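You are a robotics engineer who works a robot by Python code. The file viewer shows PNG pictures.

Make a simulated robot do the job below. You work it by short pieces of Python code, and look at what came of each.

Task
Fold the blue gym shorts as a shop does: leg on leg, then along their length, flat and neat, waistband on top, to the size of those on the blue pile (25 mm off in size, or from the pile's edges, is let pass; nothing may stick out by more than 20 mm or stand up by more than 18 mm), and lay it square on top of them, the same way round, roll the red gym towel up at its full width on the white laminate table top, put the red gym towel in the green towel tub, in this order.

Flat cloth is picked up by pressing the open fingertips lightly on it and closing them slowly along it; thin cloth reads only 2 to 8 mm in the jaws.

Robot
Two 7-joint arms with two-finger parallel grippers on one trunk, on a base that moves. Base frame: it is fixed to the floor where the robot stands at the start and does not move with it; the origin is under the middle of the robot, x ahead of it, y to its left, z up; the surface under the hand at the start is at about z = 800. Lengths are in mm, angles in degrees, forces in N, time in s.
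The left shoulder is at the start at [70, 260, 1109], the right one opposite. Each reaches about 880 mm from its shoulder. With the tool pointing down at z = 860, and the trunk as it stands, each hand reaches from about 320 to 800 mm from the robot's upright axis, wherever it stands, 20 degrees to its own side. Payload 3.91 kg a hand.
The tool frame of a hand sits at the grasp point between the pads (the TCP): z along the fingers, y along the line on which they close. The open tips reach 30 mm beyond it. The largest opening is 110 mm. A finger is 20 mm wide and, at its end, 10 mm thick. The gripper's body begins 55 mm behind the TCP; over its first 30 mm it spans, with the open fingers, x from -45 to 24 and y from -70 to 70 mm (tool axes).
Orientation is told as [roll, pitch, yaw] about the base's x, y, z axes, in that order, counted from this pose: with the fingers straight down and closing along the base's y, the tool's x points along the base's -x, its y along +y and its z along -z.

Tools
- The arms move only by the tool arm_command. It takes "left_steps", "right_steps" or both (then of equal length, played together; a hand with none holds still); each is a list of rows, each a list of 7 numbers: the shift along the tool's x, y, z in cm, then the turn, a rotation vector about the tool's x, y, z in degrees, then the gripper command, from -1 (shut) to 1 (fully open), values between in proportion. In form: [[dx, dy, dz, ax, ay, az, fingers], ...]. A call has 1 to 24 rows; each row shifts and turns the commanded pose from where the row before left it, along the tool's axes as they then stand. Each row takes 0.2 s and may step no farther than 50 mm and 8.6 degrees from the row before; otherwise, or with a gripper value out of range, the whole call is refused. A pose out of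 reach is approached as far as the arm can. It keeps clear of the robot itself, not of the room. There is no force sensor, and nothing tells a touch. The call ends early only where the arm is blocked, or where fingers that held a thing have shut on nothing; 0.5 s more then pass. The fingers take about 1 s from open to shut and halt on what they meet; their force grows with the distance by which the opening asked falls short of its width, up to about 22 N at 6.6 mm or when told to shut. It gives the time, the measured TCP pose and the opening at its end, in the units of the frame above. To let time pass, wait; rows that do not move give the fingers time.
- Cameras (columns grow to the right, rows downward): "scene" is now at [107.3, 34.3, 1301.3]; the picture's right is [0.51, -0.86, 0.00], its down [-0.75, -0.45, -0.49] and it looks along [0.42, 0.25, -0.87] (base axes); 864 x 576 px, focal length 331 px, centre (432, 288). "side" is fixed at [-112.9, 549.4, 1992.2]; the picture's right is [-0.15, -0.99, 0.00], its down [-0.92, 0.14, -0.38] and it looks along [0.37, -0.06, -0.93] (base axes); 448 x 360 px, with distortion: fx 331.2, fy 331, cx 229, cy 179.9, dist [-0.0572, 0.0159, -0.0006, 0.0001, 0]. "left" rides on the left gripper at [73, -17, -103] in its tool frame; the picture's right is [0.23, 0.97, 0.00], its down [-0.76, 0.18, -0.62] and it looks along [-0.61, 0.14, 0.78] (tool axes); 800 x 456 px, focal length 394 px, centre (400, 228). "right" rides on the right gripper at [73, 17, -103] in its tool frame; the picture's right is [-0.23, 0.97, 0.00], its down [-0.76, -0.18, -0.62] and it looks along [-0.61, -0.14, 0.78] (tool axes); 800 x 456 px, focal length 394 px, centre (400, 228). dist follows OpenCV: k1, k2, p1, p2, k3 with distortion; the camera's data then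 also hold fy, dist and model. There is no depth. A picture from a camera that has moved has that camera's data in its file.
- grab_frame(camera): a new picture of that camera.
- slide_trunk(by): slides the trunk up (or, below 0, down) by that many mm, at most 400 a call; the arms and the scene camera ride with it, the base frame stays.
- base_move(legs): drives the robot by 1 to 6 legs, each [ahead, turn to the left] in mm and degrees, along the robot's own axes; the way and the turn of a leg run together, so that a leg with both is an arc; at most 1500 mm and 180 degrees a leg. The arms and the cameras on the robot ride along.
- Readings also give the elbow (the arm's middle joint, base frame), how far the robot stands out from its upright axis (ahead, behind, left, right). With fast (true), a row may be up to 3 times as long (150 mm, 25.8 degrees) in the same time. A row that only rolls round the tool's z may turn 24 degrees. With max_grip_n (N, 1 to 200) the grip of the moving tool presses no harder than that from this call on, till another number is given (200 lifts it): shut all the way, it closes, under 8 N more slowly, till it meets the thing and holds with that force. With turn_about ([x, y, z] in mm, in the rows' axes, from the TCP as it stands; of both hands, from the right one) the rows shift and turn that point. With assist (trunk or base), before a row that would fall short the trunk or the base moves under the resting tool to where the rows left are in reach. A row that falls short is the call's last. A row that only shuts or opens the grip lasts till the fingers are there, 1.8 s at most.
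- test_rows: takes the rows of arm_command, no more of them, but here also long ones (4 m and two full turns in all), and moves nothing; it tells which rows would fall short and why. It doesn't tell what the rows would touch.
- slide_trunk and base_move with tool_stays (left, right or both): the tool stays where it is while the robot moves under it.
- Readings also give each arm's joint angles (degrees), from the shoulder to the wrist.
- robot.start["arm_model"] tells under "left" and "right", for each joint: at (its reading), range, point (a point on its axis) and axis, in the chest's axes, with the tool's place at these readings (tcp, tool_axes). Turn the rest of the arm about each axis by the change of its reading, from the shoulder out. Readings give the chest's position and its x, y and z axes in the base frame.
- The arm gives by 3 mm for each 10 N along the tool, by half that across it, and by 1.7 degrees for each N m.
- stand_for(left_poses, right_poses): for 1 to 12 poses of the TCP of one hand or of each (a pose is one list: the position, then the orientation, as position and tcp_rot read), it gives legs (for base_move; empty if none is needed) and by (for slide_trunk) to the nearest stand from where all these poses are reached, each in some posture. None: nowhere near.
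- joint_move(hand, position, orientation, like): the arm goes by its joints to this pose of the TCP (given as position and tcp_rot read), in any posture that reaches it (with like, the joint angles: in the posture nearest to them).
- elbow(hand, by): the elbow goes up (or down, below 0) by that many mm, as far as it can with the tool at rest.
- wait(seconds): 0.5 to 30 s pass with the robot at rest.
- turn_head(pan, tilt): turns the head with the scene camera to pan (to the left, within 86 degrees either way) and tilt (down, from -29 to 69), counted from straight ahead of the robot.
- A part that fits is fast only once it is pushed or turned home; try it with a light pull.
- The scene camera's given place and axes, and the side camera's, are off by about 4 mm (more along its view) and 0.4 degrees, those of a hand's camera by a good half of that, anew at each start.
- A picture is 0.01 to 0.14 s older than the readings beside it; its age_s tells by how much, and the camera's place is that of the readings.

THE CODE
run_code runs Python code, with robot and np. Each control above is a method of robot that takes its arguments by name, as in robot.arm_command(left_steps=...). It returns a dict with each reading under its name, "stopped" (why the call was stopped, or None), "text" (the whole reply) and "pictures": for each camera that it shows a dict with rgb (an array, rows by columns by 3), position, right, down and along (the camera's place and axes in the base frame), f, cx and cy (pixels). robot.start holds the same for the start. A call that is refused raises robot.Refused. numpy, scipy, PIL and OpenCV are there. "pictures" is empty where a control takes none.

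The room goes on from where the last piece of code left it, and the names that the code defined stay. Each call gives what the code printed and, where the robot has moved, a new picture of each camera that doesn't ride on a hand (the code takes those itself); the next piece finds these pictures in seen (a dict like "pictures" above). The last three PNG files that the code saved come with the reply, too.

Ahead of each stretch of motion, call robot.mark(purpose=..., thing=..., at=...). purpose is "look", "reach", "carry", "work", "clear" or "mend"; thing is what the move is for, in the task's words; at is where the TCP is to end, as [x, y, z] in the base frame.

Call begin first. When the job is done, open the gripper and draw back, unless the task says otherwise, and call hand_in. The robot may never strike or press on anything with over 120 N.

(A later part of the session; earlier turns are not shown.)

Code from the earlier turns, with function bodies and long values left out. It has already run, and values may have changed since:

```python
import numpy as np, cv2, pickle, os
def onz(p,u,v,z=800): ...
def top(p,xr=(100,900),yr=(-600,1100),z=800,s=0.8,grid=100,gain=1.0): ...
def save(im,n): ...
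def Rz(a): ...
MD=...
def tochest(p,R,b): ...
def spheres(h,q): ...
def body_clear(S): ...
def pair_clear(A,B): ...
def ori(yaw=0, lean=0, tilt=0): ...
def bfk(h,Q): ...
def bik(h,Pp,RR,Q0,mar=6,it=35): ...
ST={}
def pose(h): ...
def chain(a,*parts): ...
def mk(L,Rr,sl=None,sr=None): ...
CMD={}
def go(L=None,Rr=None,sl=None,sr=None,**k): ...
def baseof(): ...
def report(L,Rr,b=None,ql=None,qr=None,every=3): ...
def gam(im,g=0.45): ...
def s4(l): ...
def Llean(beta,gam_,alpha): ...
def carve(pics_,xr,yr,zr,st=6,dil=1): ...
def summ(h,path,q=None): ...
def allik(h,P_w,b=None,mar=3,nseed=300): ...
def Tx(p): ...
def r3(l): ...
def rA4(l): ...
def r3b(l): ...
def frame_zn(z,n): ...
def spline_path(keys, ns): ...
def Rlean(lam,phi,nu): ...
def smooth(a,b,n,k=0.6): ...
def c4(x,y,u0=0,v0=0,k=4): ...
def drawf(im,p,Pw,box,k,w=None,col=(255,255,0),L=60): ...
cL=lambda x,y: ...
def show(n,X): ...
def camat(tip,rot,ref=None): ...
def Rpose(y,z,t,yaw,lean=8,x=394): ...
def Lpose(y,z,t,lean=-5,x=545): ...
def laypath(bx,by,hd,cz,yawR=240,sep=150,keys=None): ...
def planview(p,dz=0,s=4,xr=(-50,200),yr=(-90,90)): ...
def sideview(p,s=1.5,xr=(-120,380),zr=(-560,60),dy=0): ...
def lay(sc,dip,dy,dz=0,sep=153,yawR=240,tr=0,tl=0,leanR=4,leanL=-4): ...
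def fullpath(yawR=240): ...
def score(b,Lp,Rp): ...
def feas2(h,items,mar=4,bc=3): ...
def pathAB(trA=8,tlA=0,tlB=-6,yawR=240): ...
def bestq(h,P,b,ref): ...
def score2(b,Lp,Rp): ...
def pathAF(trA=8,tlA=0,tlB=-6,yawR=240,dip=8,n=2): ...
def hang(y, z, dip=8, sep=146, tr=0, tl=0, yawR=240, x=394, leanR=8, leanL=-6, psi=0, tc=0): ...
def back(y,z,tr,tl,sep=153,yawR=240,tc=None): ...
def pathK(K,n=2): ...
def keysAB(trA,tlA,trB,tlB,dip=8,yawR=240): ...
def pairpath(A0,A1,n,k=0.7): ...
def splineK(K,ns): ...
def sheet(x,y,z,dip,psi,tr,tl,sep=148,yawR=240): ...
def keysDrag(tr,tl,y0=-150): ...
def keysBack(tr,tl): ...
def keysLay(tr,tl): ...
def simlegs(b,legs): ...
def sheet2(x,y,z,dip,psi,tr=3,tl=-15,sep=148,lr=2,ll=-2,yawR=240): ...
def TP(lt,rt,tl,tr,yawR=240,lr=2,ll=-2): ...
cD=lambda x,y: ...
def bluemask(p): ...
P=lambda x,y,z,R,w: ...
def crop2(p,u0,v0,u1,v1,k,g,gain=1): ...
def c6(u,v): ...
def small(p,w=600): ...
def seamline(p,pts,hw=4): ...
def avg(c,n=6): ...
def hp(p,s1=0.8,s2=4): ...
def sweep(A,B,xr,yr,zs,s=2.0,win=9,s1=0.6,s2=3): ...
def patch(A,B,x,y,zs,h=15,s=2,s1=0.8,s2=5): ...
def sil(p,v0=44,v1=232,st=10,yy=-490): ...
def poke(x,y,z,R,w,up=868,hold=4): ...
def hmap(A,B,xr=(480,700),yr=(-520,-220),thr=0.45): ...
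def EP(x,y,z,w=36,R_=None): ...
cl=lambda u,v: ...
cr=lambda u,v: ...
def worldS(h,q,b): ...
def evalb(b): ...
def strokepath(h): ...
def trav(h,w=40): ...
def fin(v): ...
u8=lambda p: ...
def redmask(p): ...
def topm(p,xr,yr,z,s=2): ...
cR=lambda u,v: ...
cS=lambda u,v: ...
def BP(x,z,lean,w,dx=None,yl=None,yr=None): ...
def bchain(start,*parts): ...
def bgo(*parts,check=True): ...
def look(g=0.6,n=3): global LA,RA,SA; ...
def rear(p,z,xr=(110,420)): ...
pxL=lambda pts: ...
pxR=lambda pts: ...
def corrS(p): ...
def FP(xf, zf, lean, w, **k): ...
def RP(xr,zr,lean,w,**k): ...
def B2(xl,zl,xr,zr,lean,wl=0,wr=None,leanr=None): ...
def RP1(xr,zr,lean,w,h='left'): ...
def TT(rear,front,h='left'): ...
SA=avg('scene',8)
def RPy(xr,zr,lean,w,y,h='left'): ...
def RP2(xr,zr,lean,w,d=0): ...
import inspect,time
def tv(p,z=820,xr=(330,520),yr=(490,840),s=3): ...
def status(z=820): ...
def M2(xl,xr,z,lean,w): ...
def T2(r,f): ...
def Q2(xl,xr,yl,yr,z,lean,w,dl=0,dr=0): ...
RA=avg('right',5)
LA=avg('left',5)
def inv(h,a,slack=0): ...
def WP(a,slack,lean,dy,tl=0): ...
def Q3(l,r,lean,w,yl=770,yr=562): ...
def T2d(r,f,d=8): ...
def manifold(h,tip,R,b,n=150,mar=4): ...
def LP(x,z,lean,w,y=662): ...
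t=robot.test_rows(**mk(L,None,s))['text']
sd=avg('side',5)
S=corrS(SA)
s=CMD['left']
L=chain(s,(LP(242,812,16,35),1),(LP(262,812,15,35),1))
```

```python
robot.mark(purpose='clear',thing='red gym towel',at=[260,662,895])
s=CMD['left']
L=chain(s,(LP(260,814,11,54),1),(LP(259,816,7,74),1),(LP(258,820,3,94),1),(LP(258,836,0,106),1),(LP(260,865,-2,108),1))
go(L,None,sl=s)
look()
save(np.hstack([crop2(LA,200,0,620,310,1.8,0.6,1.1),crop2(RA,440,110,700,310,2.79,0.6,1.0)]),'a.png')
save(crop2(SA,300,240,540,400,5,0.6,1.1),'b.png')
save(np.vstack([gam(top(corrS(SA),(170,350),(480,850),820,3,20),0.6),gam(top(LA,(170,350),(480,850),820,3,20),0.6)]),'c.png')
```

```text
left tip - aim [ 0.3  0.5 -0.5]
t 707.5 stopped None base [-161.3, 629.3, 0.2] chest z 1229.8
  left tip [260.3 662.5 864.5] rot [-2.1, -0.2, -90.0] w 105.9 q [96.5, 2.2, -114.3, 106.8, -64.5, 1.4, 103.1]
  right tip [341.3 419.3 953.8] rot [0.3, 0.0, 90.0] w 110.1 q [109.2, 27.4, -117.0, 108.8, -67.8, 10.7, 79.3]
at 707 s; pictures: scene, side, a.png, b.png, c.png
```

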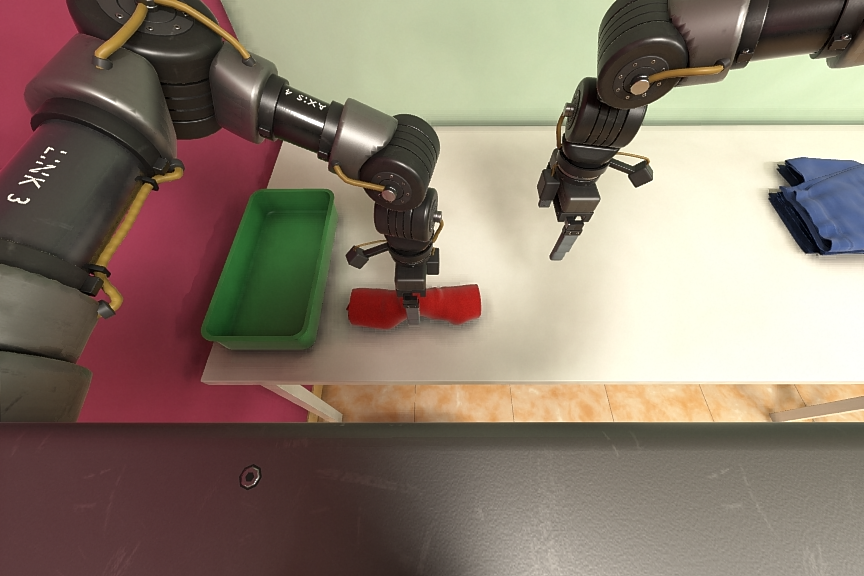

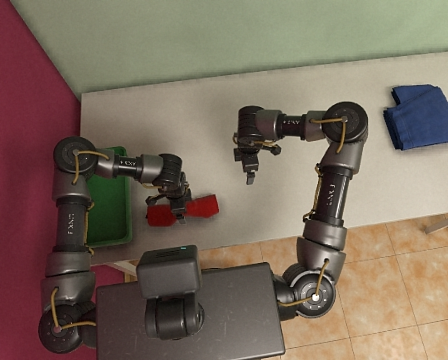

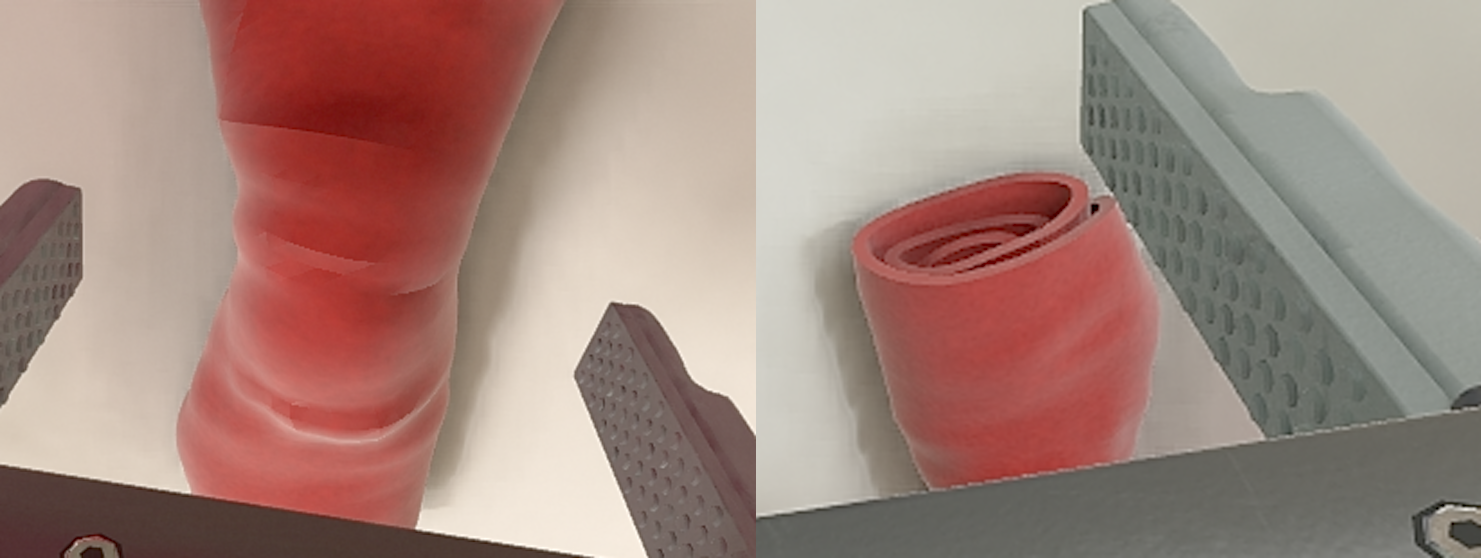

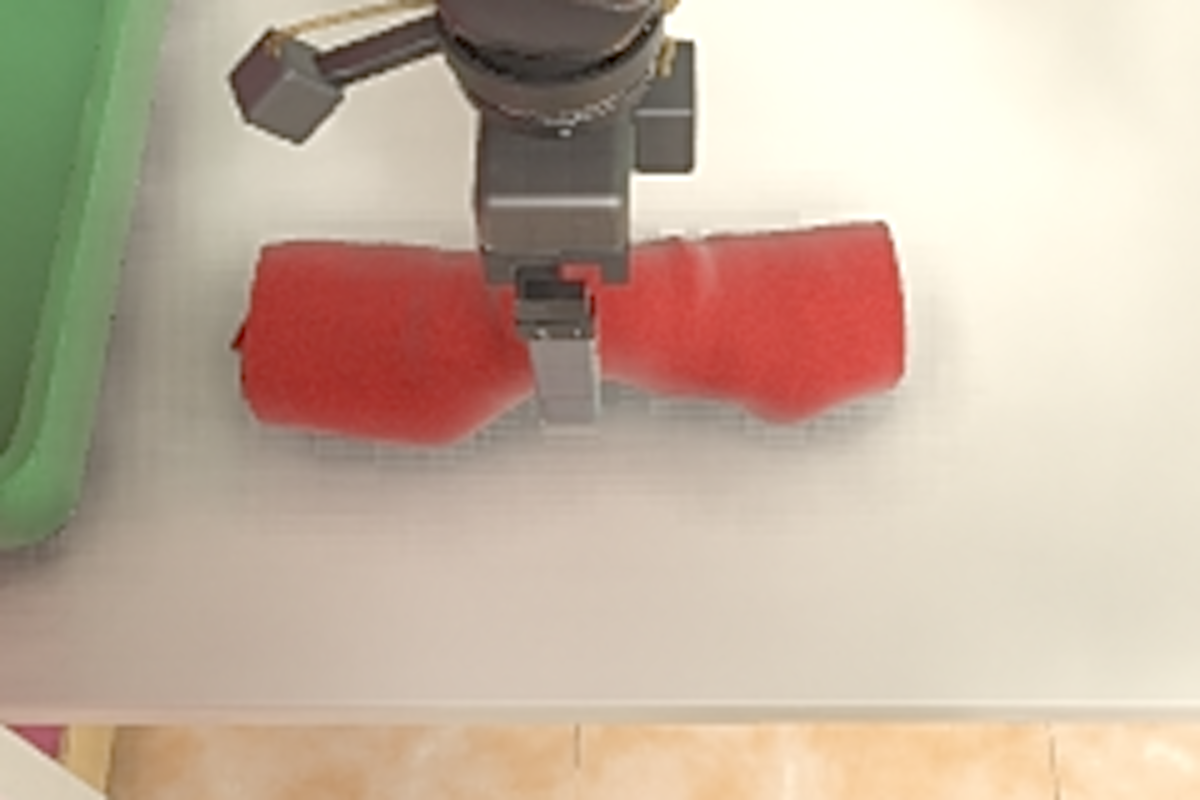

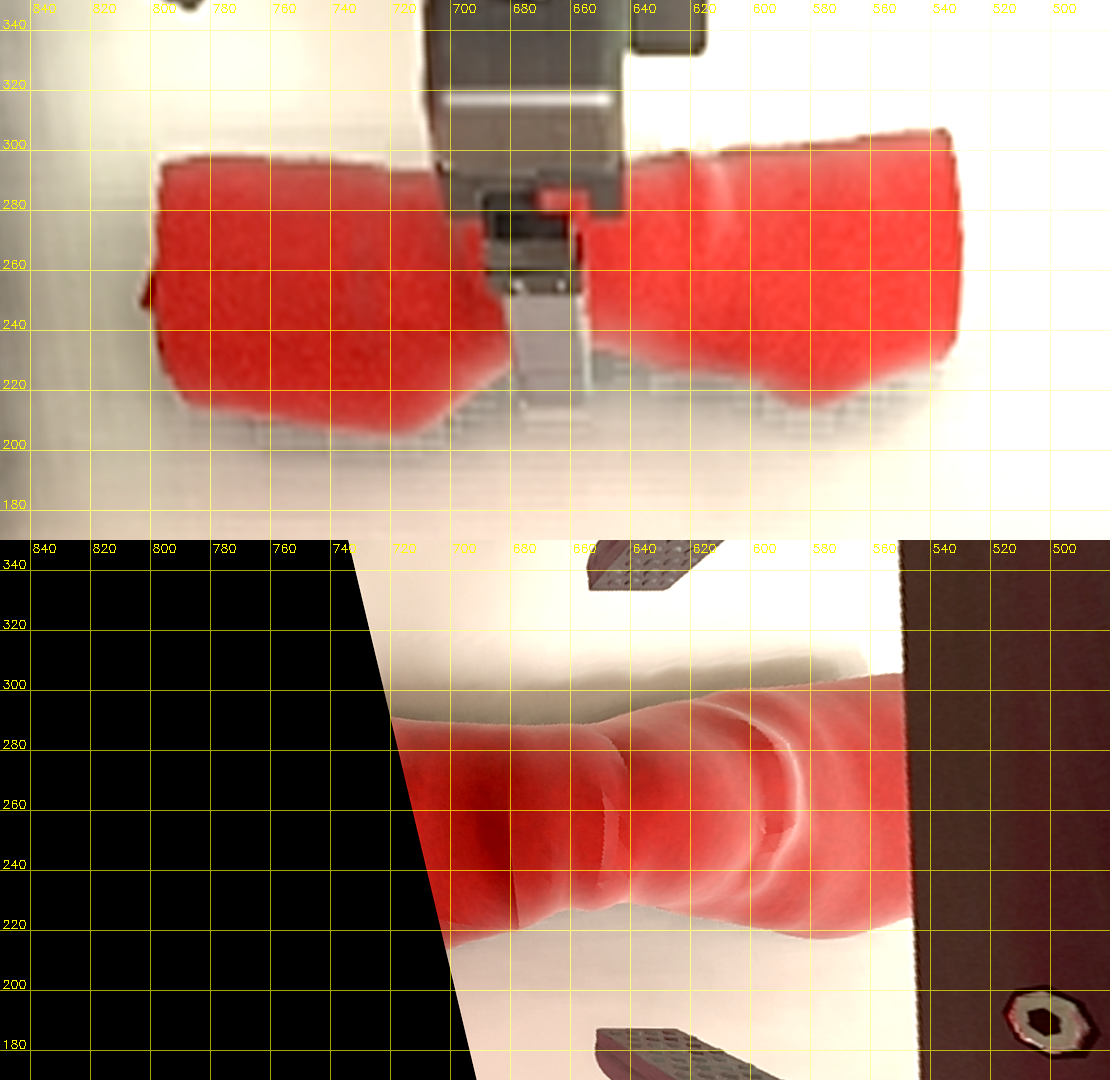

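```python
def beq(h,Pp,RR,Q0,n=14):
    # batch: reach the pose and drift along the self-motion away from joint limits (as the arm seems to do)
    m=MD[h];lo,hi=m['rng'][:,0],m['rng'][:,1]
    Q,e=bik(h,Pp,RR,Q0,2,30)
    for k in range(n):
        p,R,pts,axs=bfk(h,Q);J=np.concatenate([np.cross(axs,p[:,None]-pts),300*axs],2).transpose(0,2,1)
        v=np.linalg.svd(J)[2][:,-1]
        gr=1/np.maximum(Q-lo,2)**2-1/np.maximum(hi-Q,2)**2;gr[:,6]=0;gr[:,2]*=2.2
        Q=Q+v*np.clip(1500*(v*gr).sum(1),-3,3)[:,None]*(1 if k<n-5 else 0.4)
        Q,e=bik(h,Pp,RR,Q,2,4)
    return Q,e
# calibration against present postures
for h in('left','right'):
    p,R=pose(h);pc,Rc=tochest(p,R,baseof());q=np.array(ST[h+'_joint angles'])
    print(h,q,beq(h,pc[None],Rc[None],q[None])[0].round())
import itertools
def evalpose(h,items,q0):
    Pp=[];RR=[]
    for tip,R,b in items:
        p,Rc=tochest(np.array(tip,float)-30*R[:,2],R,b);Pp.append(p);RR.append(Rc)
    Q,e=beq(h,np.array(Pp),np.array(RR),np.tile(q0,(len(items),1)))
    m=MD[h];mg=np.minimum(Q-m['rng'][:,0],m['rng'][:,1]-Q)[:,:6].min(1)
    return Q,e,mg
t0=time.time()
C=list(itertools.product((-260,-160,-60),(560,629),(15,25,35,45,55),(1230,1310,1390),(10,22)))
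IL=[((262,972,815),ori(360,0,t),(x,y,hd,cz)) for x,y,hd,cz,t in C]; IR=[((442,972,815),ori(180,0,t),(x,y,hd,cz)) for x,y,hd,cz,t in C]
QL,eL,mL=evalpose('left',IL,np.array([95,5,-120,95,-62,5,150.]));QR,eR,mR=evalpose('right',IR,np.array([90,0,-120,70,-60,10,150.]))
for i,c in enumerate(C):
    if eL[i]<1.5 and eR[i]<1.5:
        S=worldS('left',QL[i],IL[i][2]);Sl,Sr=spheres('left',QL[i]),spheres('right',QR[i])
        print(c,'elbow y',round(S[5,1]),'mg',round(mL[i]),round(mR[i]),'pair',round(pair_clear(Sl,Sr)),'body',round(body_clear(Sl)),round(body_clear(Sr)),QL[i].round().astype(int).tolist(),QR[i].round().astype(int).tolist())
print(time.time()-t0)
```

```text
left [  96.5    2.2 -114.3  106.8  -64.5    1.4  103.1] [[  97.    2. -115.  107.  -64.    2.  103.]]
right [ 109.2   27.4 -117.   108.8  -67.8   10.7   79.3] [[ 110.   27. -118.  109.  -67.   11.   80.]]
(-160, 560, 35, 1230, 22) elbow y 968 mg 12 10 pair 59 body 40 34 [90, -7, -125, 71, -72, -5, 136] [83, -10, -137, 28, -31, 33, 12]
(-160, 560, 45, 1230, 10) elbow y 958 mg 8 16 pair 61 body 25 47 [86, -15, -117, 51, -71, 3, 114] [84, -3, -131, 28, -50, 32, 3]
(-160, 560, 45, 1230, 22) elbow y 929 mg 4 22 pair 76 body 17 73 [83, -19, -115, 49, -78, -10, 117] [87, 11, -125, 55, -36, 14, 10]
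(-160, 560, 45, 1310, 22) elbow y 912 mg 5 22 pair 70 body 6 60 [62, -18, -77, 29, -72, -53, 82] [76, 6, -125, 39, -32, 17, 4]
(-160, 629, 25, 1230, 22) elbow y 1013 mg 12 8 pair 55 body 48 25 [93, -3, -128, 87, -72, -4, 156] [82, -15, -129, 28, -38, 30, -1]
(-160, 629, 35, 1230, 10) elbow y 1042 mg 15 16 pair 62 body 42 40 [90, -6, -119, 75, -69, 0, 138] [85, -7, -128, 35, -51, 28, 0]
(-160, 629, 35, 1230, 22) elbow y 991 mg 8 22 pair 74 body 27 64 [90, -15, -125, 73, -74, -3, 144] [88, 6, -125, 57, -35, 14, 8]
(-160, 629, 35, 1310, 22) elbow y 980 mg 8 22 pair 69 body 21 52 [76, -15, -121, 58, -75, -14, 133] [77, 2, -125, 42, -33, 16, 1]
(-160, 629, 45, 1230, 10) elbow y 1001 mg 4 22 pair 78 body 18 78 [84, -19, -112, 55, -76, -2, 121] [90, 14, -125, 61, -48, 15, 10]
(-160, 629, 45, 1310, 10) elbow y 973 mg 3 22 pair 73 body 4 68 [63, -20, -77, 32, -77, -42, 90] [80, 10, -125, 48, -45, 15, 4]
(-160, 629, 45, 1310, 22) elbow y 948 mg 4 24 pair 80 body -12 86 [45, -19, -48, 45, -60, -89, 62] [79, 20, -123, 63, -31, 5, 6]
(-160, 629, 45, 1390, 22) elbow y 926 mg 4 24 pair 74 body -22 69 [40, -19, -59, 37, -18, -78, 30] [69, 13, -123, 44, -26, 11, 0]
(-60, 560, 35, 1230, 10) elbow y 1070 mg 16 5 pair 71 body 73 20 [92, 12, -121, 100, -68, -9, 143] [85, -18, -130, 33, -52, 26, 10]
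(-60, 560, 35, 1230, 22) elbow y 1017 mg 12 18 pair 80 body 56 43 [94, 1, -128, 100, -72, -13, 154] [88, -5, -125, 59, -37, 9, 19]
(-60, 560, 35, 1310, 22) elbow y 1016 mg 12 14 pair 79 body 54 32 [81, 2, -126, 88, -72, -21, 146] [76, -9, -125, 43, -35, 10, 10]
(-60, 560, 45, 1230, 10) elbow y 1039 mg 16 21 pair 80 body 51 55 [91, -1, -119, 87, -68, -5, 134] [90, 1, -126, 60, -49, 13, 22]
(-60, 560, 45, 1230, 22) elbow y 995 mg 12 23 pair 80 body 37 72 [92, -9, -125, 88, -72, -10, 144] [90, 10, -124, 75, -36, 0, 24]
(-60, 560, 45, 1310, 10) elbow y 1029 mg 17 20 pair 80 body 47 45 [79, -1, -117, 76, -67, -13, 124] [79, -3, -125, 46, -47, 12, 14]
(-60, 560, 45, 1310, 22) elbow y 990 mg 12 23 pair 80 body 34 64 [79, -9, -123, 75, -72, -20, 134] [79, 8, -124, 63, -33, -1, 16]
(-60, 560, 45, 1390, 22) elbow y 967 mg 14 24 pair 80 body 23 48 [66, -9, -119, 58, -67, -28, 120] [68, 2, -123, 45, -29, 3, 8]
(-60, 560, 55, 1230, 10) elbow y 1001 mg 10 23 pair 80 body 30 84 [88, -13, -116, 73, -70, -3, 122] [92, 17, -124, 77, -49, 5, 27]
(-60, 560, 55, 1230, 22) elbow y 970 mg 5 24 pair 80 body 20 98 [87, -18, -118, 73, -77, -12, 129] [91, 26, -123, 88, -38, -8, 26]
(-60, 560, 55, 1310, 10) elbow y 984 mg 10 23 pair 80 body 23 78 [75, -13, -114, 60, -69, -12, 111] [82, 15, -124, 66, -45, 3, 21]
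(-60, 560, 55, 1310, 22) elbow y 957 mg 6 24 pair 80 body 13 92 [72, -17, -112, 58, -76, -27, 116] [80, 23, -123, 78, -32, -9, 20]
(-60, 560, 55, 1390, 10) elbow y 941 mg 6 23 pair 80 body 6 64 [64, -17, -114, 40, -62, -15, 97] [71, 10, -124, 49, -40, 5, 14]
(-60, 560, 55, 1390, 22) elbow y 924 mg 6 25 pair 80 body -2 80 [55, -17, -96, 40, -65, -46, 88] [70, 19, -122, 63, -26, -7, 13]
(-60, 629, 25, 1230, 10) elbow y 1110 mg 15 3 pair 73 body 77 17 [93, 14, -123, 113, -69, -13, 163] [85, -20, -121, 40, -56, 18, 3]
(-60, 629, 25, 1230, 22) elbow y 1038 mg 11 14 pair 80 body 55 37 [95, 1, -130, 112, -73, -12, 175] [89, -9, -126, 64, -35, 8, 16]
(-60, 629, 25, 1310, 22) elbow y 1041 mg 11 11 pair 80 body 55 28 [82, 2, -130, 100, -73, -20, 168] [77, -12, -125, 49, -35, 8, 7]
(-60, 629, 35, 1230, 10) elbow y 1093 mg 16 20 pair 80 body 58 47 [92, 3, -121, 103, -68, -9, 154] [91, -3, -126, 66, -47, 12, 20]
(-60, 629, 35, 1230, 22) elbow y 1029 mg 12 22 pair 80 body 38 63 [94, -9, -128, 102, -72, -9, 165] [91, 6, -125, 78, -35, -1, 21]
(-60, 629, 35, 1310, 10) elbow y 1090 mg 16 17 pair 80 body 56 39 [80, 3, -120, 92, -68, -17, 146] [80, -6, -125, 52, -46, 10, 12]
(-60, 629, 35, 1310, 22) elbow y 1030 mg 11 23 pair 80 body 37 57 [81, -8, -128, 90, -73, -18, 157] [80, 4, -124, 67, -33, -2, 13]
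(-60, 629, 35, 1390, 10) elbow y 1074 mg 19 9 pair 71 body 48 16 [67, 3, -117, 77, -65, -24, 132] [67, -14, -132, 28, -41, 18, 5]
(-60, 629, 35, 1390, 22) elbow y 1023 mg 11 22 pair 80 body 30 42 [67, -6, -123, 73, -73, -28, 143] [68, -1, -124, 50, -29, 1, 4]
(-60, 629, 45, 1230, 10) elbow y 1069 mg 15 22 pair 80 body 39 75 [91, -8, -119, 91, -69, -5, 144] [93, 12, -125, 81, -48, 3, 26]
(-60, 629, 45, 1230, 22) elbow y 1019 mg 6 23 pair 80 body 23 89 [91, -17, -124, 90, -75, -9, 153] [91, 20, -124, 91, -37, -9, 24]
(-60, 629, 45, 1310, 10) elbow y 1063 mg 15 23 pair 80 body 35 69 [78, -8, -118, 80, -69, -14, 135] [82, 10, -124, 70, -45, 1, 19]
(-60, 629, 45, 1310, 22) elbow y 1014 mg 7 24 pair 80 body 20 84 [78, -16, -124, 77, -76, -19, 144] [80, 18, -123, 81, -32, -10, 16]
(-60, 629, 45, 1390, 10) elbow y 1040 mg 15 23 pair 80 body 25 56 [66, -8, -115, 64, -66, -21, 121] [71, 6, -124, 54, -41, 2, 11]
(-60, 629, 45, 1390, 22) elbow y 997 mg 8 24 pair 80 body 10 73 [62, -15, -117, 59, -73, -32, 127] [70, 15, -123, 67, -26, -8, 9]
(-60, 629, 55, 1230, 10) elbow y 1042 mg 6 24 pair 80 body 21 101 [86, -17, -113, 78, -74, -6, 131] [93, 27, -123, 93, -49, -4, 30]
(-60, 629, 55, 1310, 10) elbow y 1027 mg 6 24 pair 80 body 14 96 [72, -17, -110, 64, -75, -18, 119] [83, 25, -123, 83, -44, -7, 24]
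(-60, 629, 55, 1390, 10) elbow y 991 mg 5 24 pair 80 body -2 86 [56, -18, -97, 45, -70, -35, 95] [72, 21, -123, 70, -39, -6, 17]
(-60, 629, 55, 1390, 22) elbow y 960 mg 6 25 pair 80 body -16 99 [44, -17, -77, 46, -66, -70, 80] [70, 29, -122, 79, -24, -15, 11]
0.3512091636657715
at 707 s; pictures: none, as the robot has not moved
```

```python
def tubposes(xc,yc,z,t,psi=90,hs=91):
    # roll centre (xc,yc), turned psi from its present heading; t = lean about the roll's own axis
    M=Rz(psi)
    return ((np.array([xc,yc,z])+M@np.array([0,hs,0]),M@ori(270,t,0)),(np.array([xc,yc,z])+M@np.array([0,-hs,0]),M@ori(90,t,0)))
res=[]
C=list(itertools.product((-240,-200,-160,-120,-80),(550,575,600,629),(30,35,40,45,50),(1230,1270,1310,1350),(16,22),(90,98)))
W=[(350,990,935),(350,990,850),(350,962,815)]
out=np.zeros((len(C),6)); out[:,1:]=1e3; okk=np.ones(len(C),bool)
for w in W:
    IL=[];IR=[]
    for x,y,hd,cz,t,psi in C:
        l,r=tubposes(*w,t,psi); IL.append((*l,(x,y,hd,cz))); IR.append((*r,(x,y,hd,cz)))
    QL,eL,mL=evalpose('left',IL,np.array([95,5,-120,95,-62,5,150.]));QR,eR,mR=evalpose('right',IR,np.array([90,0,-120,70,-60,10,20.]))
    okk&=(eL<1.5)&(eR<1.5)&(QL[:,3]>34)&(QR[:,3]>34)
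    for i in np.where(okk)[0]:
        S=worldS('left',QL[i],IL[i][2]);Sl,Sr=spheres('left',QL[i]),spheres('right',QR[i])
        out[i,0]=max(out[i,0],S[5,1]);out[i,1:]=np.minimum(out[i,1:],[mL[i],mR[i],pair_clear(Sl,Sr),body_clear(Sl),body_clear(Sr)])
idx=[i for i in np.where(okk)[0] if out[i,1]>=6 and out[i,2]>=8 and out[i,4]>=15]
idx.sort(key=lambda i:out[i,0])
for i in idx[:25]: print(C[i],out[i].round())
print()
for i in [i for i in idx if C[i][1]>=600][:14]: print(C[i],out[i].round())
```

```text
(-120, 550, 50, 1230, 16, 90) [967.   6.  24.  82.  22.  76.]
(-120, 550, 45, 1270, 22, 90) [968.   9.  31.  82.  25.  66.]
(-120, 550, 45, 1310, 22, 90) [969.   8.  29.  79.  21.  59.]
(-120, 550, 45, 1230, 22, 90) [969.   9.  29.  82.  27.  70.]
(-160, 575, 40, 1270, 22, 90) [970.   7.  24.  69.  23.  51.]
(-160, 575, 40, 1230, 22, 90) [971.   8.  26.  72.  25.  58.]
(-120, 550, 45, 1230, 16, 98) [972.   9.  22.  65.  28.  50.]
(-80, 550, 45, 1270, 22, 98) [975.   9.  29.  79.  27.  62.]
(-80, 550, 45, 1310, 22, 98) [975.   9.  27.  76.  24.  55.]
(-80, 550, 45, 1350, 22, 98) [975.  10.  23.  72.  19.  46.]
(-80, 550, 45, 1230, 22, 98) [975.   9.  29.  81.  29.  65.]
(-120, 575, 40, 1270, 22, 98) [976.   8.  23.  67.  26.  50.]
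(-120, 575, 40, 1230, 22, 98) [977.   8.  25.  70.  27.  55.]
(-80, 550, 50, 1270, 22, 90) [977.   8.  30.  82.  24.  82.]
(-80, 550, 50, 1310, 22, 90) [978.   8.  32.  82.  20.  78.]
(-80, 550, 50, 1230, 22, 90) [978.   8.  28.  82.  25.  85.]
(-80, 550, 50, 1270, 16, 98) [979.   8.  26.  81.  24.  69.]
(-120, 575, 45, 1270, 22, 90) [980.   6.  31.  82.  21.  75.]
(-80, 550, 50, 1310, 16, 98) [981.   8.  28.  78.  20.  63.]
(-80, 550, 50, 1230, 16, 98) [981.   8.  24.  82.  27.  72.]
(-120, 575, 45, 1310, 22, 90) [981.   7.  33.  82.  17.  70.]
(-120, 575, 45, 1230, 22, 90) [981.   6.  29.  82.  23.  78.]
(-120, 575, 45, 1270, 16, 98) [984.   7.  26.  70.  22.  58.]
(-80, 575, 45, 1310, 22, 98) [985.   7.  32.  81.  20.  66.]
(-80, 575, 45, 1270, 22, 98) [985.   7.  31.  82.  23.  71.]

(-120, 600, 40, 1230, 22, 98) [987.   6.  30.  75.  23.  66.]
(-160, 600, 35, 1230, 22, 90) [996.  11.  22.  69.  31.  49.]
(-120, 600, 35, 1270, 22, 98) [999.  10.  18.  65.  31.  41.]
(-120, 600, 35, 1230, 22, 98) [999.  11.  21.  67.  32.  47.]
(-160, 600, 40, 1270, 16, 90) [1003.    9.   23.   68.   25.   51.]
(-160, 600, 40, 1230, 16, 90) [1003.    9.   24.   71.   28.   56.]
(-120, 600, 40, 1270, 22, 90) [1004.    9.   31.   82.   27.   68.]
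(-120, 600, 40, 1310, 22, 90) [1004.    9.   30.   82.   23.   62.]
(-160, 629, 35, 1270, 22, 90) [1005.    8.   27.   73.   24.   57.]
(-120, 600, 40, 1230, 22, 90) [1005.    9.   29.   82.   28.   71.]
(-120, 600, 40, 1350, 22, 90) [1005.    9.   27.   79.   18.   54.]
(-80, 600, 40, 1310, 22, 98) [1005.    9.   28.   80.   25.   58.]
(-160, 629, 35, 1310, 22, 90) [1006.    8.   24.   70.   20.   50.]
(-160, 629, 35, 1230, 22, 90) [1006.    8.   29.   75.   26.   62.]
at 707 s; pictures: none, as the robot has not moved
```

```python
def RO(xc,yc,z,t,psi,hs,w):
    l,r=tubposes(xc,yc,z,t,psi,hs); return ((l[0],l[1],w),(r[0],r[1],w))
def stats(QL,QR,bs):
    for i,(ql,qr,b_) in enumerate(zip(QL,QR,bs)):
        S=worldS('left',ql,b_);S2=worldS('right',qr,b_);Sl,Sr=spheres('left',ql),spheres('right',qr)
        print(i,'elbY',round(S[5,1]),'maxY',round((S[:-1,1]+S[:-1,3]).max()),'maxX',round((S2[:,0]+S2[:,3]).max()),ql.round().astype(int).tolist(),qr.round().astype(int).tolist(),'pair',round(pair_clear(Sl,Sr)),'body',round(body_clear(Sl)),round(body_clear(Sr)))
b0=baseof(); print(b0)
legs=[[180,0],[-192,42]]; print(simlegs(b0,legs))
def basepath(b,legs,n=4):
    x,y,h=b[:3];out=[]
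    for a,t in legs:
        for k in range(n):
            for i in range(10):
                h+=t/n/20;x+=a/n/10*np.cos(np.radians(h));y+=a/n/10*np.sin(np.radians(h));h+=t/n/20
            out.append((x,y,h,b[3]))
    return out
BPp=basepath(b0,legs); b1=BPp[-1]; print(np.round(b1,1))
def ev(poses,bs):
    IL=[(p[0][0],p[0][1],b_) for p,b_ in zip(poses,bs)];IR=[(p[1][0],p[1][1],b_) for p,b_ in zip(poses,bs)]
    QL,eL,mL=evalpose('left',IL,np.array([95,5,-120,95,-62,5,150.]));QR,eR,mR=evalpose('right',IR,np.array([90,0,-120,70,-60,10,20.]))
    print('err',eL.max().round(1),eR.max().round(1)); stats(QL,QR,bs); return QL,QR
lift=[RO(257,663.5,813.5,21,0,88,36),RO(275,660,870,21,6,91,36),RO(340,645,920,21,24,91,36),RO(400,630,935,21,42,91,36),RO(430,620,935,21,48,91,36)]
QL,QR=ev(lift,[b0]*5)
print('base'); stats([QL[-1]]*8,[QR[-1]]*8,BPp)
c=Rz(b1[2]-b0[2])@np.array([430-b0[0],620-b0[1],0])+[b1[0],b1[1],935]; print(c.round())
ev([RO(*c,21,90,91,36),RO(350,985,925,21,90,91,36),RO(350,992,860,22,90,91,36),RO(350,965,817,22,90,91,36),RO(350,965,835,22,90,91,90),RO(345,950,930,22,90,91,100),RO(320,900,1000,22,90,91,100)],[b1]*7);
```

```text
(-161.3, 629.3, 0.2, 1229.8)
(-156, 562, 42.2, -16)
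[-156.3  562.    42.2 1229.8]
err 0.0 0.0
0 elbY 906 maxY 964 maxX 342 [90, 6, -126, 126, -70, -39, 119] [91, -5, -125, 119, -70, -33, 124] pair 76 body 64 45
1 elbY 886 maxY 947 maxX 344 [101, 3, -126, 130, -69, -29, 130] [99, 1, -121, 122, -67, -27, 113] pair 82 body 58 54
2 elbY 856 maxY 939 maxX 405 [110, -1, -123, 121, -68, -12, 142] [99, 15, -110, 109, -63, -17, 68] pair 82 body 45 79
3 elbY 817 maxY 929 maxX 506 [111, -7, -123, 105, -69, 2, 149] [97, 17, -106, 88, -58, -4, 30] pair 82 body 33 82
4 elbY 798 maxY 925 maxX 552 [110, -10, -123, 95, -70, 6, 149] [96, 15, -107, 77, -56, 3, 16] pair 82 body 29 79
base
0 elbY 798 maxY 925 maxX 597 [110, -10, -123, 95, -70, 6, 149] [96, 15, -107, 77, -56, 3, 16] pair 82 body 29 79
1 elbY 798 maxY 925 maxX 642 [110, -10, -123, 95, -70, 6, 149] [96, 15, -107, 77, -56, 3, 16] pair 82 body 29 79
2 elbY 798 maxY 925 maxX 687 [110, -10, -123, 95, -70, 6, 149] [96, 15, -107, 77, -56, 3, 16] pair 82 body 29 79
3 elbY 798 maxY 925 maxX 732 [110, -10, -123, 95, -70, 6, 149] [96, 15, -107, 77, -56, 3, 16] pair 82 body 29 79
4 elbY 868 maxY 945 maxX 702 [110, -10, -123, 95, -70, 6, 149] [96, 15, -107, 77, -56, 3, 16] pair 82 body 29 79
5 elbY 920 maxY 978 maxX 650 [110, -10, -123, 95, -70, 6, 149] [96, 15, -107, 77, -56, 3, 16] pair 82 body 29 79
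6 elbY 954 maxY 1012 maxX 577 [110, -10, -123, 95, -70, 6, 149] [96, 15, -107, 77, -56, 3, 16] pair 82 body 29 79
7 elbY 969 maxY 1027 maxX 487 [110, -10, -123, 95, -70, 6, 149] [96, 15, -107, 77, -56, 3, 16] pair 82 body 29 79
[289. 951. 935.]
err 0.0 0.0
0 elbY 969 maxY 1027 maxX 487 [110, -10, -123, 95, -70, 6, 149] [96, 15, -107, 77, -56, 3, 16] pair 82 body 29 79
1 elbY 958 maxY 1016 maxX 548 [104, -13, -124, 73, -73, 9, 132] [93, 8, -110, 51, -55, 15, 2] pair 76 body 27 66
2 elbY 961 maxY 1021 maxX 548 [94, -14, -124, 66, -73, 0, 129] [86, 5, -110, 44, -51, 13, -2] pair 74 body 29 61
3 elbY 944 maxY 1002 maxX 548 [87, -16, -122, 61, -75, -5, 128] [82, 10, -108, 50, -48, 8, -3] pair 77 body 24 68
4 elbY 946 maxY 1004 maxX 548 [90, -16, -122, 64, -75, -3, 130] [84, 11, -108, 52, -49, 8, -1] pair 78 body 25 70
5 elbY 938 maxY 996 maxX 543 [105, -16, -123, 76, -74, 9, 138] [95, 16, -107, 66, -55, 9, 7] pair 82 body 21 81
6 elbY 912 maxY 970 maxX 518 [117, -18, -118, 88, -74, 16, 148] [104, 24, -107, 86, -59, 7, 17] pair 82 body 9 94
at 707 s; pictures: none, as the robot has not moved
```

```python
YL,YR=751.5,575.5
robot.mark(purpose='reach',thing='red gym towel',at=[246,663,842])
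s=(CMD['left'],CMD['right'])
l3,r3=T2d((199,858),(305,868),7)
L=chain(s[0],(P(257,700,872,ori(270,1,0),108),1),(P(254,734,872,ori(270,3,0),108),1),(P(252,749,868,ori(270,5,0),108),1),(l3,1))
Rr=chain(s[1],(P(316,455,934,ori(90,1,0),110),1),(P(292,494,914,ori(90,3,0),110),1),(P(272,534,893,ori(90,4,0),108),1),(P(261,566,868,ori(90,5,0),108),1))
L2,R2=bchain((L[-1],Rr[-1]),(T2d((199,830),(305,841),7),1),(T2d((199,809),(305,821),7),1))
L+=L2;Rr+=R2
print([round(np.linalg.norm(b_[0]-a_[0])) for a_,b_ in zip([s[1]]+Rr,Rr)])
report(L,Rr,every=1)
t=robot.test_rows(**mk(L,Rr,*s))['text'];print(t[:300]); assert 'every row is in reach' in t
go(L,Rr,sl=s[0],sr=s[1])
look()
```

```text
[48, 50, 49, 42, 34, 20]
0 [100, 6, -118, 115, -61, -3, 106] 0 [109, 23, -120, 114, -63, 6, 89] 0 pair 153 body 62 90
1 [101, 10, -121, 120, -61, -7, 106] 0 [107, 17, -120, 118, -61, 0, 98] 0 pair 147 body 70 80
2 [101, 12, -122, 123, -61, -11, 107] 0 [104, 10, -120, 118, -61, -4, 105] 0 pair 118 body 73 68
3 [100, 12, -122, 123, -61, -12, 106] 0 [101, 4, -120, 116, -61, -7, 109] 0 pair 86 body 73 58
4 [96, 12, -123, 121, -61, -16, 105] 0 [96, 2, -121, 113, -61, -12, 109] 0 pair 76 body 74 56
5 [93, 12, -123, 119, -61, -19, 103] 0 [93, 2, -122, 111, -61, -14, 107] 0 pair 76 body 74 56
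every row is in reach
Traceback (most recent call last):
  File "code371", line 12, in <module>
    go(L,Rr,sl=s[0],sr=s[1])
    ~~^^^^^^^^^^^^^^^^^^^^^^
  File "code12", line 48, in go
    kw=mk(L,Rr,sl,sr);r=upd(robot.arm_command(**kw,**k))
                            ~~~~~~~~~~~~~~~~~^^^^^^^^^^
Refused: row 2 steps farther than a row can; nothing moved
at 707 s; pictures: scene, side
```

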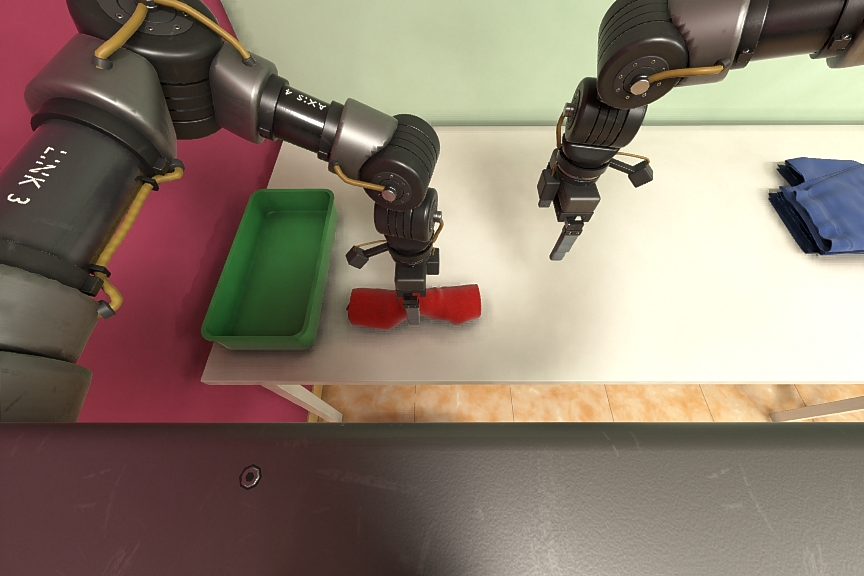

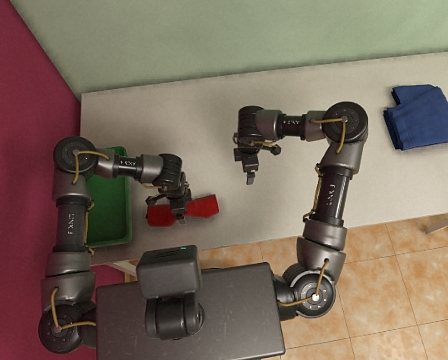

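```python
L=chain(s[0],(P(258,690,870,ori(270,0,0),108),1),(P(256,716,872,ori(270,2,0),108),1),(P(254,737,872,ori(270,4,0),108),1),(P(252,749,868,ori(270,5,0),108),1),(l3,1))
Rr=chain(s[1],(P(322,446,940,ori(90,1,0),110),1),(P(302,479,923,ori(90,2,0),110),1),(P(283,513,905,ori(90,3,0),108),1),(P(268,545,886,ori(90,4,0),108),1),(P(260,569,864,ori(90,5,0),108),1))
L2,R2=bchain((L[-1],Rr[-1]),(T2d((199,830),(305,841),7),1),(T2d((199,809),(305,821),7),1))
L+=L2;Rr+=R2
def okrows(kw): return all(np.linalg.norm(r[:3])<=4.95 and np.linalg.norm(r[3:6])<=8.55 for v in kw.values() for r in np.array(v))
assert okrows(mk(L,Rr,*s))
t=robot.test_rows(**mk(L,Rr,*s))['text']; assert 'every row is in reach' in t
robot.mark(purpose='reach',thing='red gym towel',at=[252,663,845])
go(L,Rr,sl=s[0],sr=s[1])
look()
```

```text
left tip - aim [-0.2  1.  -0.8]
right tip - aim [ 0.4 -0.1 -0.5]
t 709.3 stopped None base [-161.3, 629.3, 0.2] chest z 1231.0
  left tip [251.8 752.5 814.2] rot [6.6, 0.1, -90.1] w 105.9 q [91.2, 12.5, -121.4, 119.1, -63.3, -20.0, 103.3]
  right tip [259.4 575.4 814.5] rot [-6.5, 0.1, 89.9] w 107.0 q [90.7, 2.5, -119.0, 110.7, -64.4, -15.4, 106.3]
at 709 s; pictures: scene, side, a.png
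```

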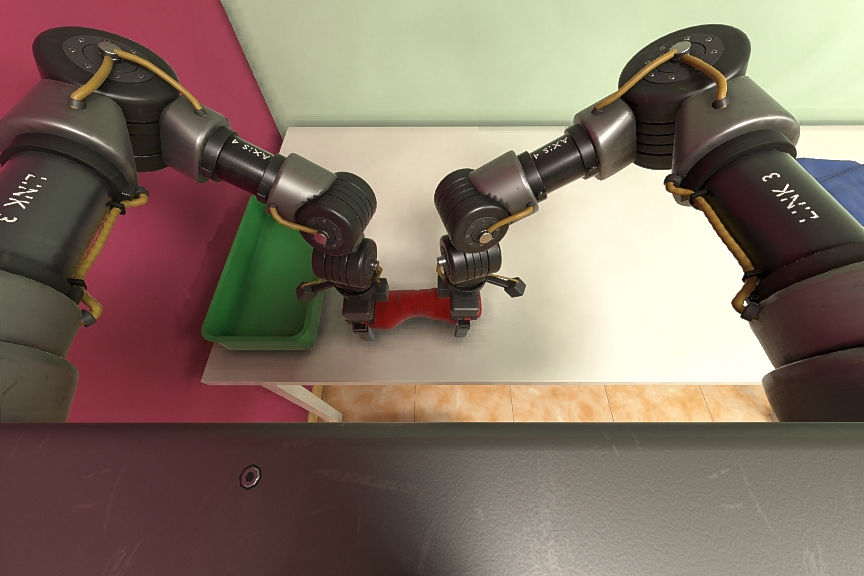

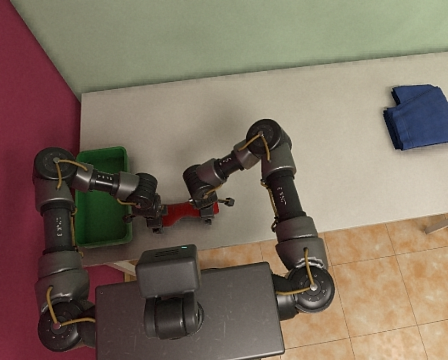

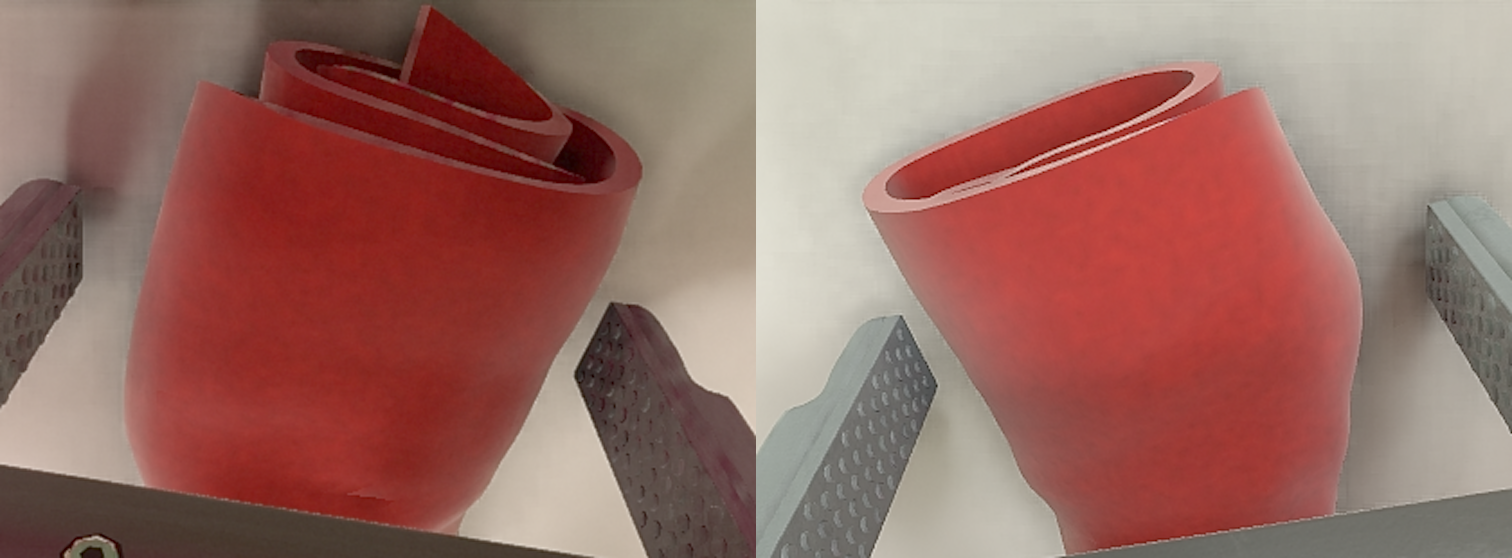

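```python
s=(CMD['left'],CMD['right'])
parts=[(T2d((210,807.5),(297,819),8),1),(T2d((221,807),(288,819),8),1),(T2d((230,807),(279,819),8),1),(T2d((237,807),(271,819),8),1),(T2d((237,807),(271,819),8),1)]
L,Rr=bchain(s,*parts); assert okrows(mk(L,Rr,*s))
robot.mark(purpose='reach',thing='red gym towel',at=[248,663,841])
go(L,Rr,sl=s[0],sr=s[1])
s=(CMD['left'],CMD['right'])
L,Rr=bchain(s,(RO(260,663,828,20,2.5,89.5,36),1),(RO(268,661,856,20,5,91.5,36),1),(RO(284,657,884,21,10,92,36),1)); assert okrows(mk(L,Rr,*s))
t=robot.test_rows(**mk(L,Rr,*s))['text']; assert 'every row is in reach' in t
robot.mark(purpose='carry',thing='red gym towel',at=[350,954,845])
go(L,Rr,sl=s[0],sr=s[1])
look(); save(crop2(SA,300,200,540,360,5,0.6,1.1),'b.png')
```

```text
left tip - aim [-0.2  0.7 -0.1]
right tip - aim [ 0.1 -0.7 -0.4]
t 711.0 stopped None base [-161.3, 629.3, 0.2] chest z 1229.5
  left tip [253.8 752.2 812.9] rot [19.4, -0.1, -90.1] w 35.4 q [90.2, 7.0, -125.5, 125.8, -69.2, -37.4, 117.8]
  right tip [262.1 574.8 812.6] rot [-19.5, 0.0, 89.9] w 35.0 q [90.8, -3.1, -123.6, 117.2, -69.0, -31.2, 120.1]
left tip - aim [ 0.5  0.3 -1. ]
right tip - aim [ 0.  -1.  -1.1]
t 713.0 stopped None base [-161.3, 629.3, 0.2] chest z 1230.4
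  left tip [268.5 747.9 883. ] rot [20.9, 0.0, -79.9] w 35.0 q [103.0, 2.0, -124.5, 129.8, -70.0, -25.5, 135.3]
  right tip [300.  565.4 882.9] rot [-21.0, 0.0, 100.2] w 34.6 q [99.5, 5.0, -118.4, 121.3, -66.4, -26.0, 103.7]
at 715 s; pictures: scene, side, a.png, b.png
```

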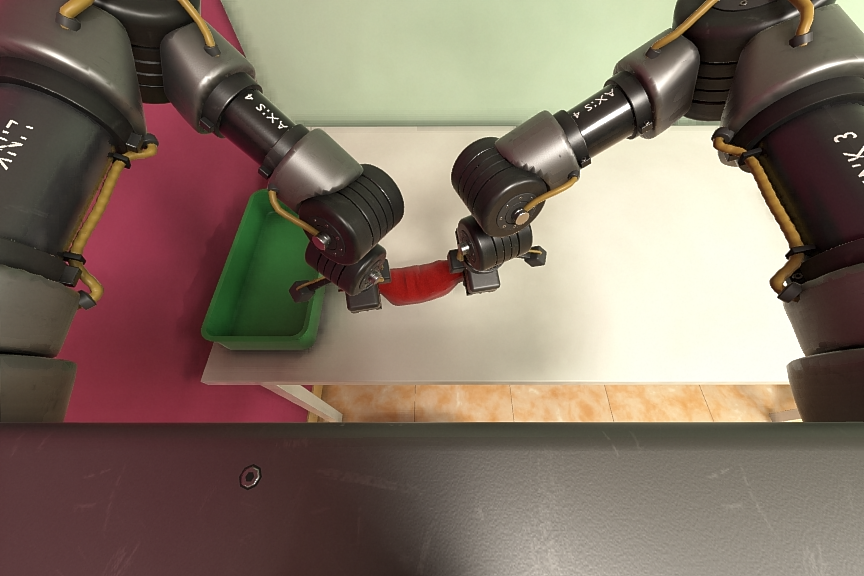

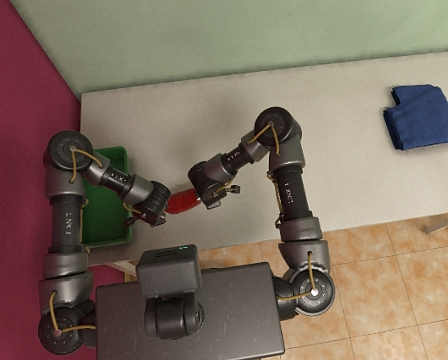

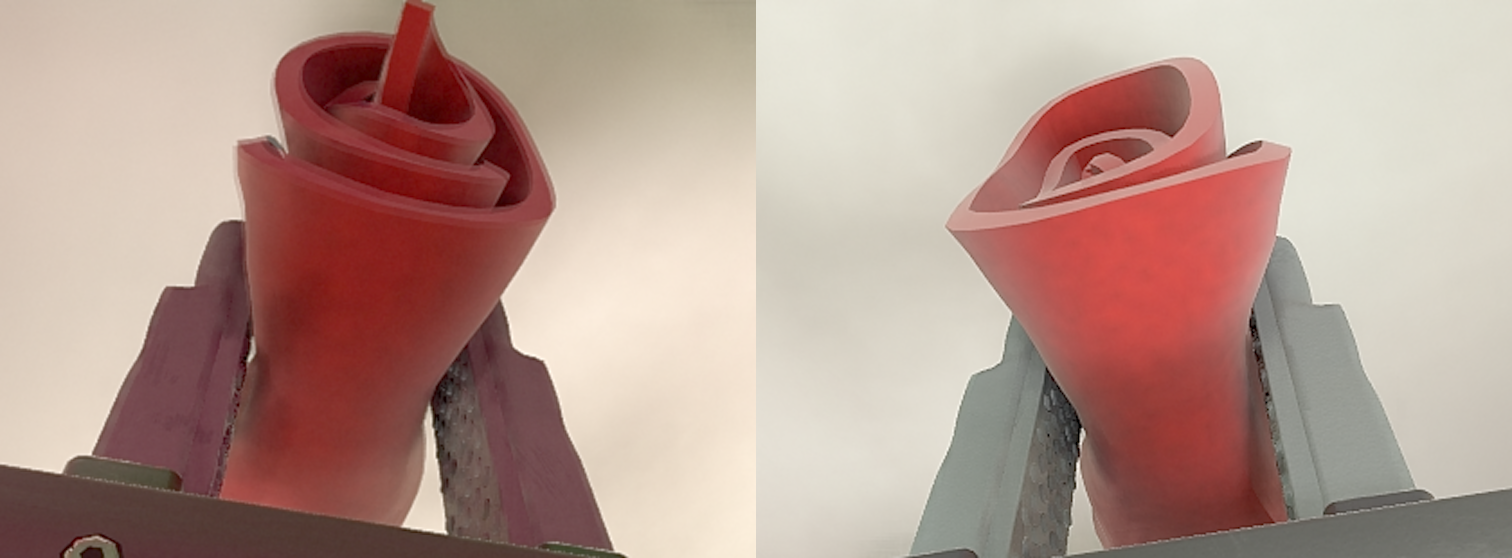

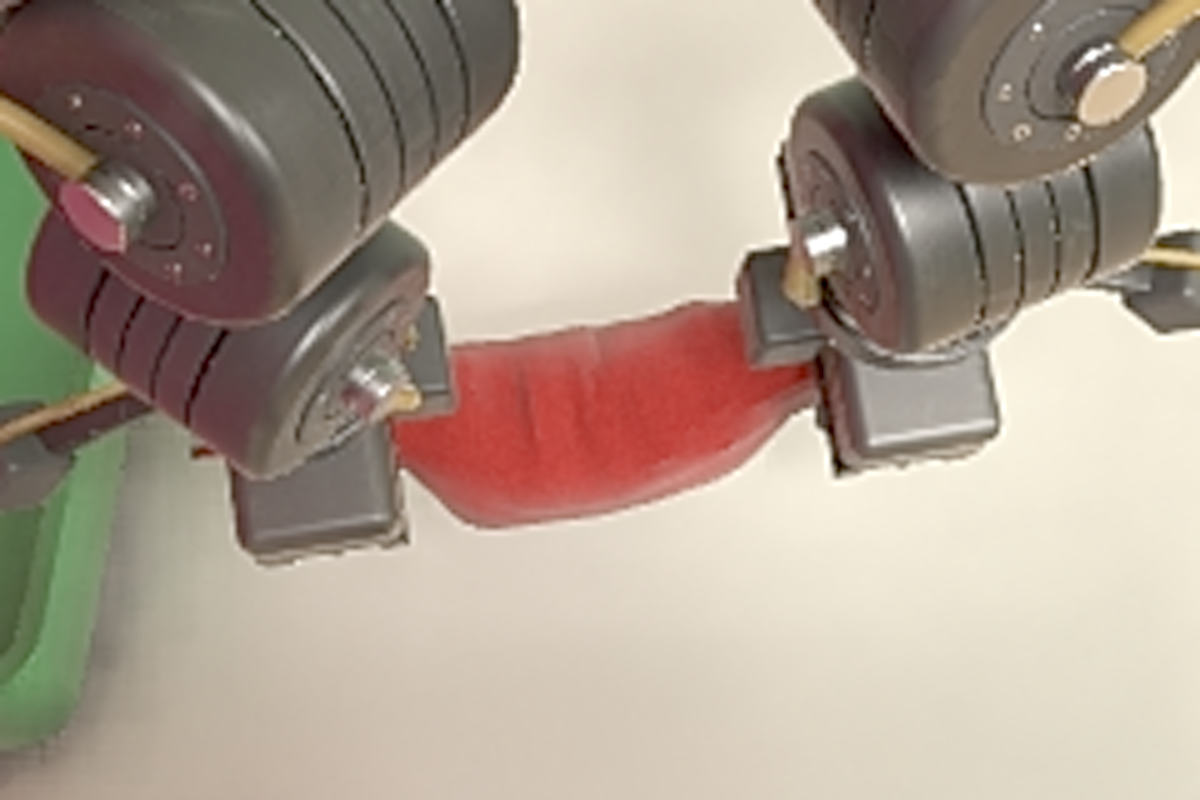

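```python
s=(CMD['left'],CMD['right'])
L,Rr=bchain(s,(RO(335,646,920,21,24,94,36),2),(RO(392,631,936,21,39,95,36),2),(RO(432,620,938,21,48,95,36),2)); assert okrows(mk(L,Rr,*s))
# the later descent, told in the present frame
def back(p):
    M=Rz(b0[2]-b1[2]); return (M@(p[0]-[b1[0],b1[1],0])+[b0[0],b0[1],0],M@p[1],p[2])
D=[RO(350,985,925,21,90,95,36),RO(350,992,860,22,90,95,36),RO(350,965,817,22,90,95,36),RO(350,965,835,22,90,95,90),RO(345,950,930,22,90,95,100)]
DL=[back(d[0]) for d in D];DR=[back(d[1]) for d in D]
t=robot.test_rows(**mk(L+DL,Rr+DR,*s))['text'];print(t[:700]); assert 'every row is in reach' in t
robot.mark(purpose='carry',thing='red gym towel',at=[350,954,845])
go(L,Rr,sl=s[0],sr=s[1])
print({k:v for k,v in ST.items() if 'elbow' in k or 'stands' in k})
look(); save(crop2(SA,330,130,570,290,5,0.6,1.1),'b.png')
```

```text
every row is in reach
left tip - aim [ 1.6  0.8 -1.1]
right tip - aim [ 1.8 -0.2 -1.7]
t 721.3 stopped None base [-161.3, 629.3, 0.2] chest z 1229.6
  left tip [363.  684.3 936.9] rot [21.0, 0.1, -42.0] w 35.0 q [109.5, -9.2, -122.1, 95.1, -72.0, 5.8, 148.5]
  right tip [504.4 556.2 936.3] rot [-21.1, 0.0, 138.0] w 34.4 q [101.8, 12.8, -119.2, 77.3, -45.9, 9.7, 21.9]
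{'left_elbow': [263.0, 804.0, 1337.0], 'right_elbow': [280.0, 312.0, 1291.0], 'stands out': [700.0, 280.0, 330.0, 400.0]}
at 722 s; pictures: scene, side, a.png, b.png
```

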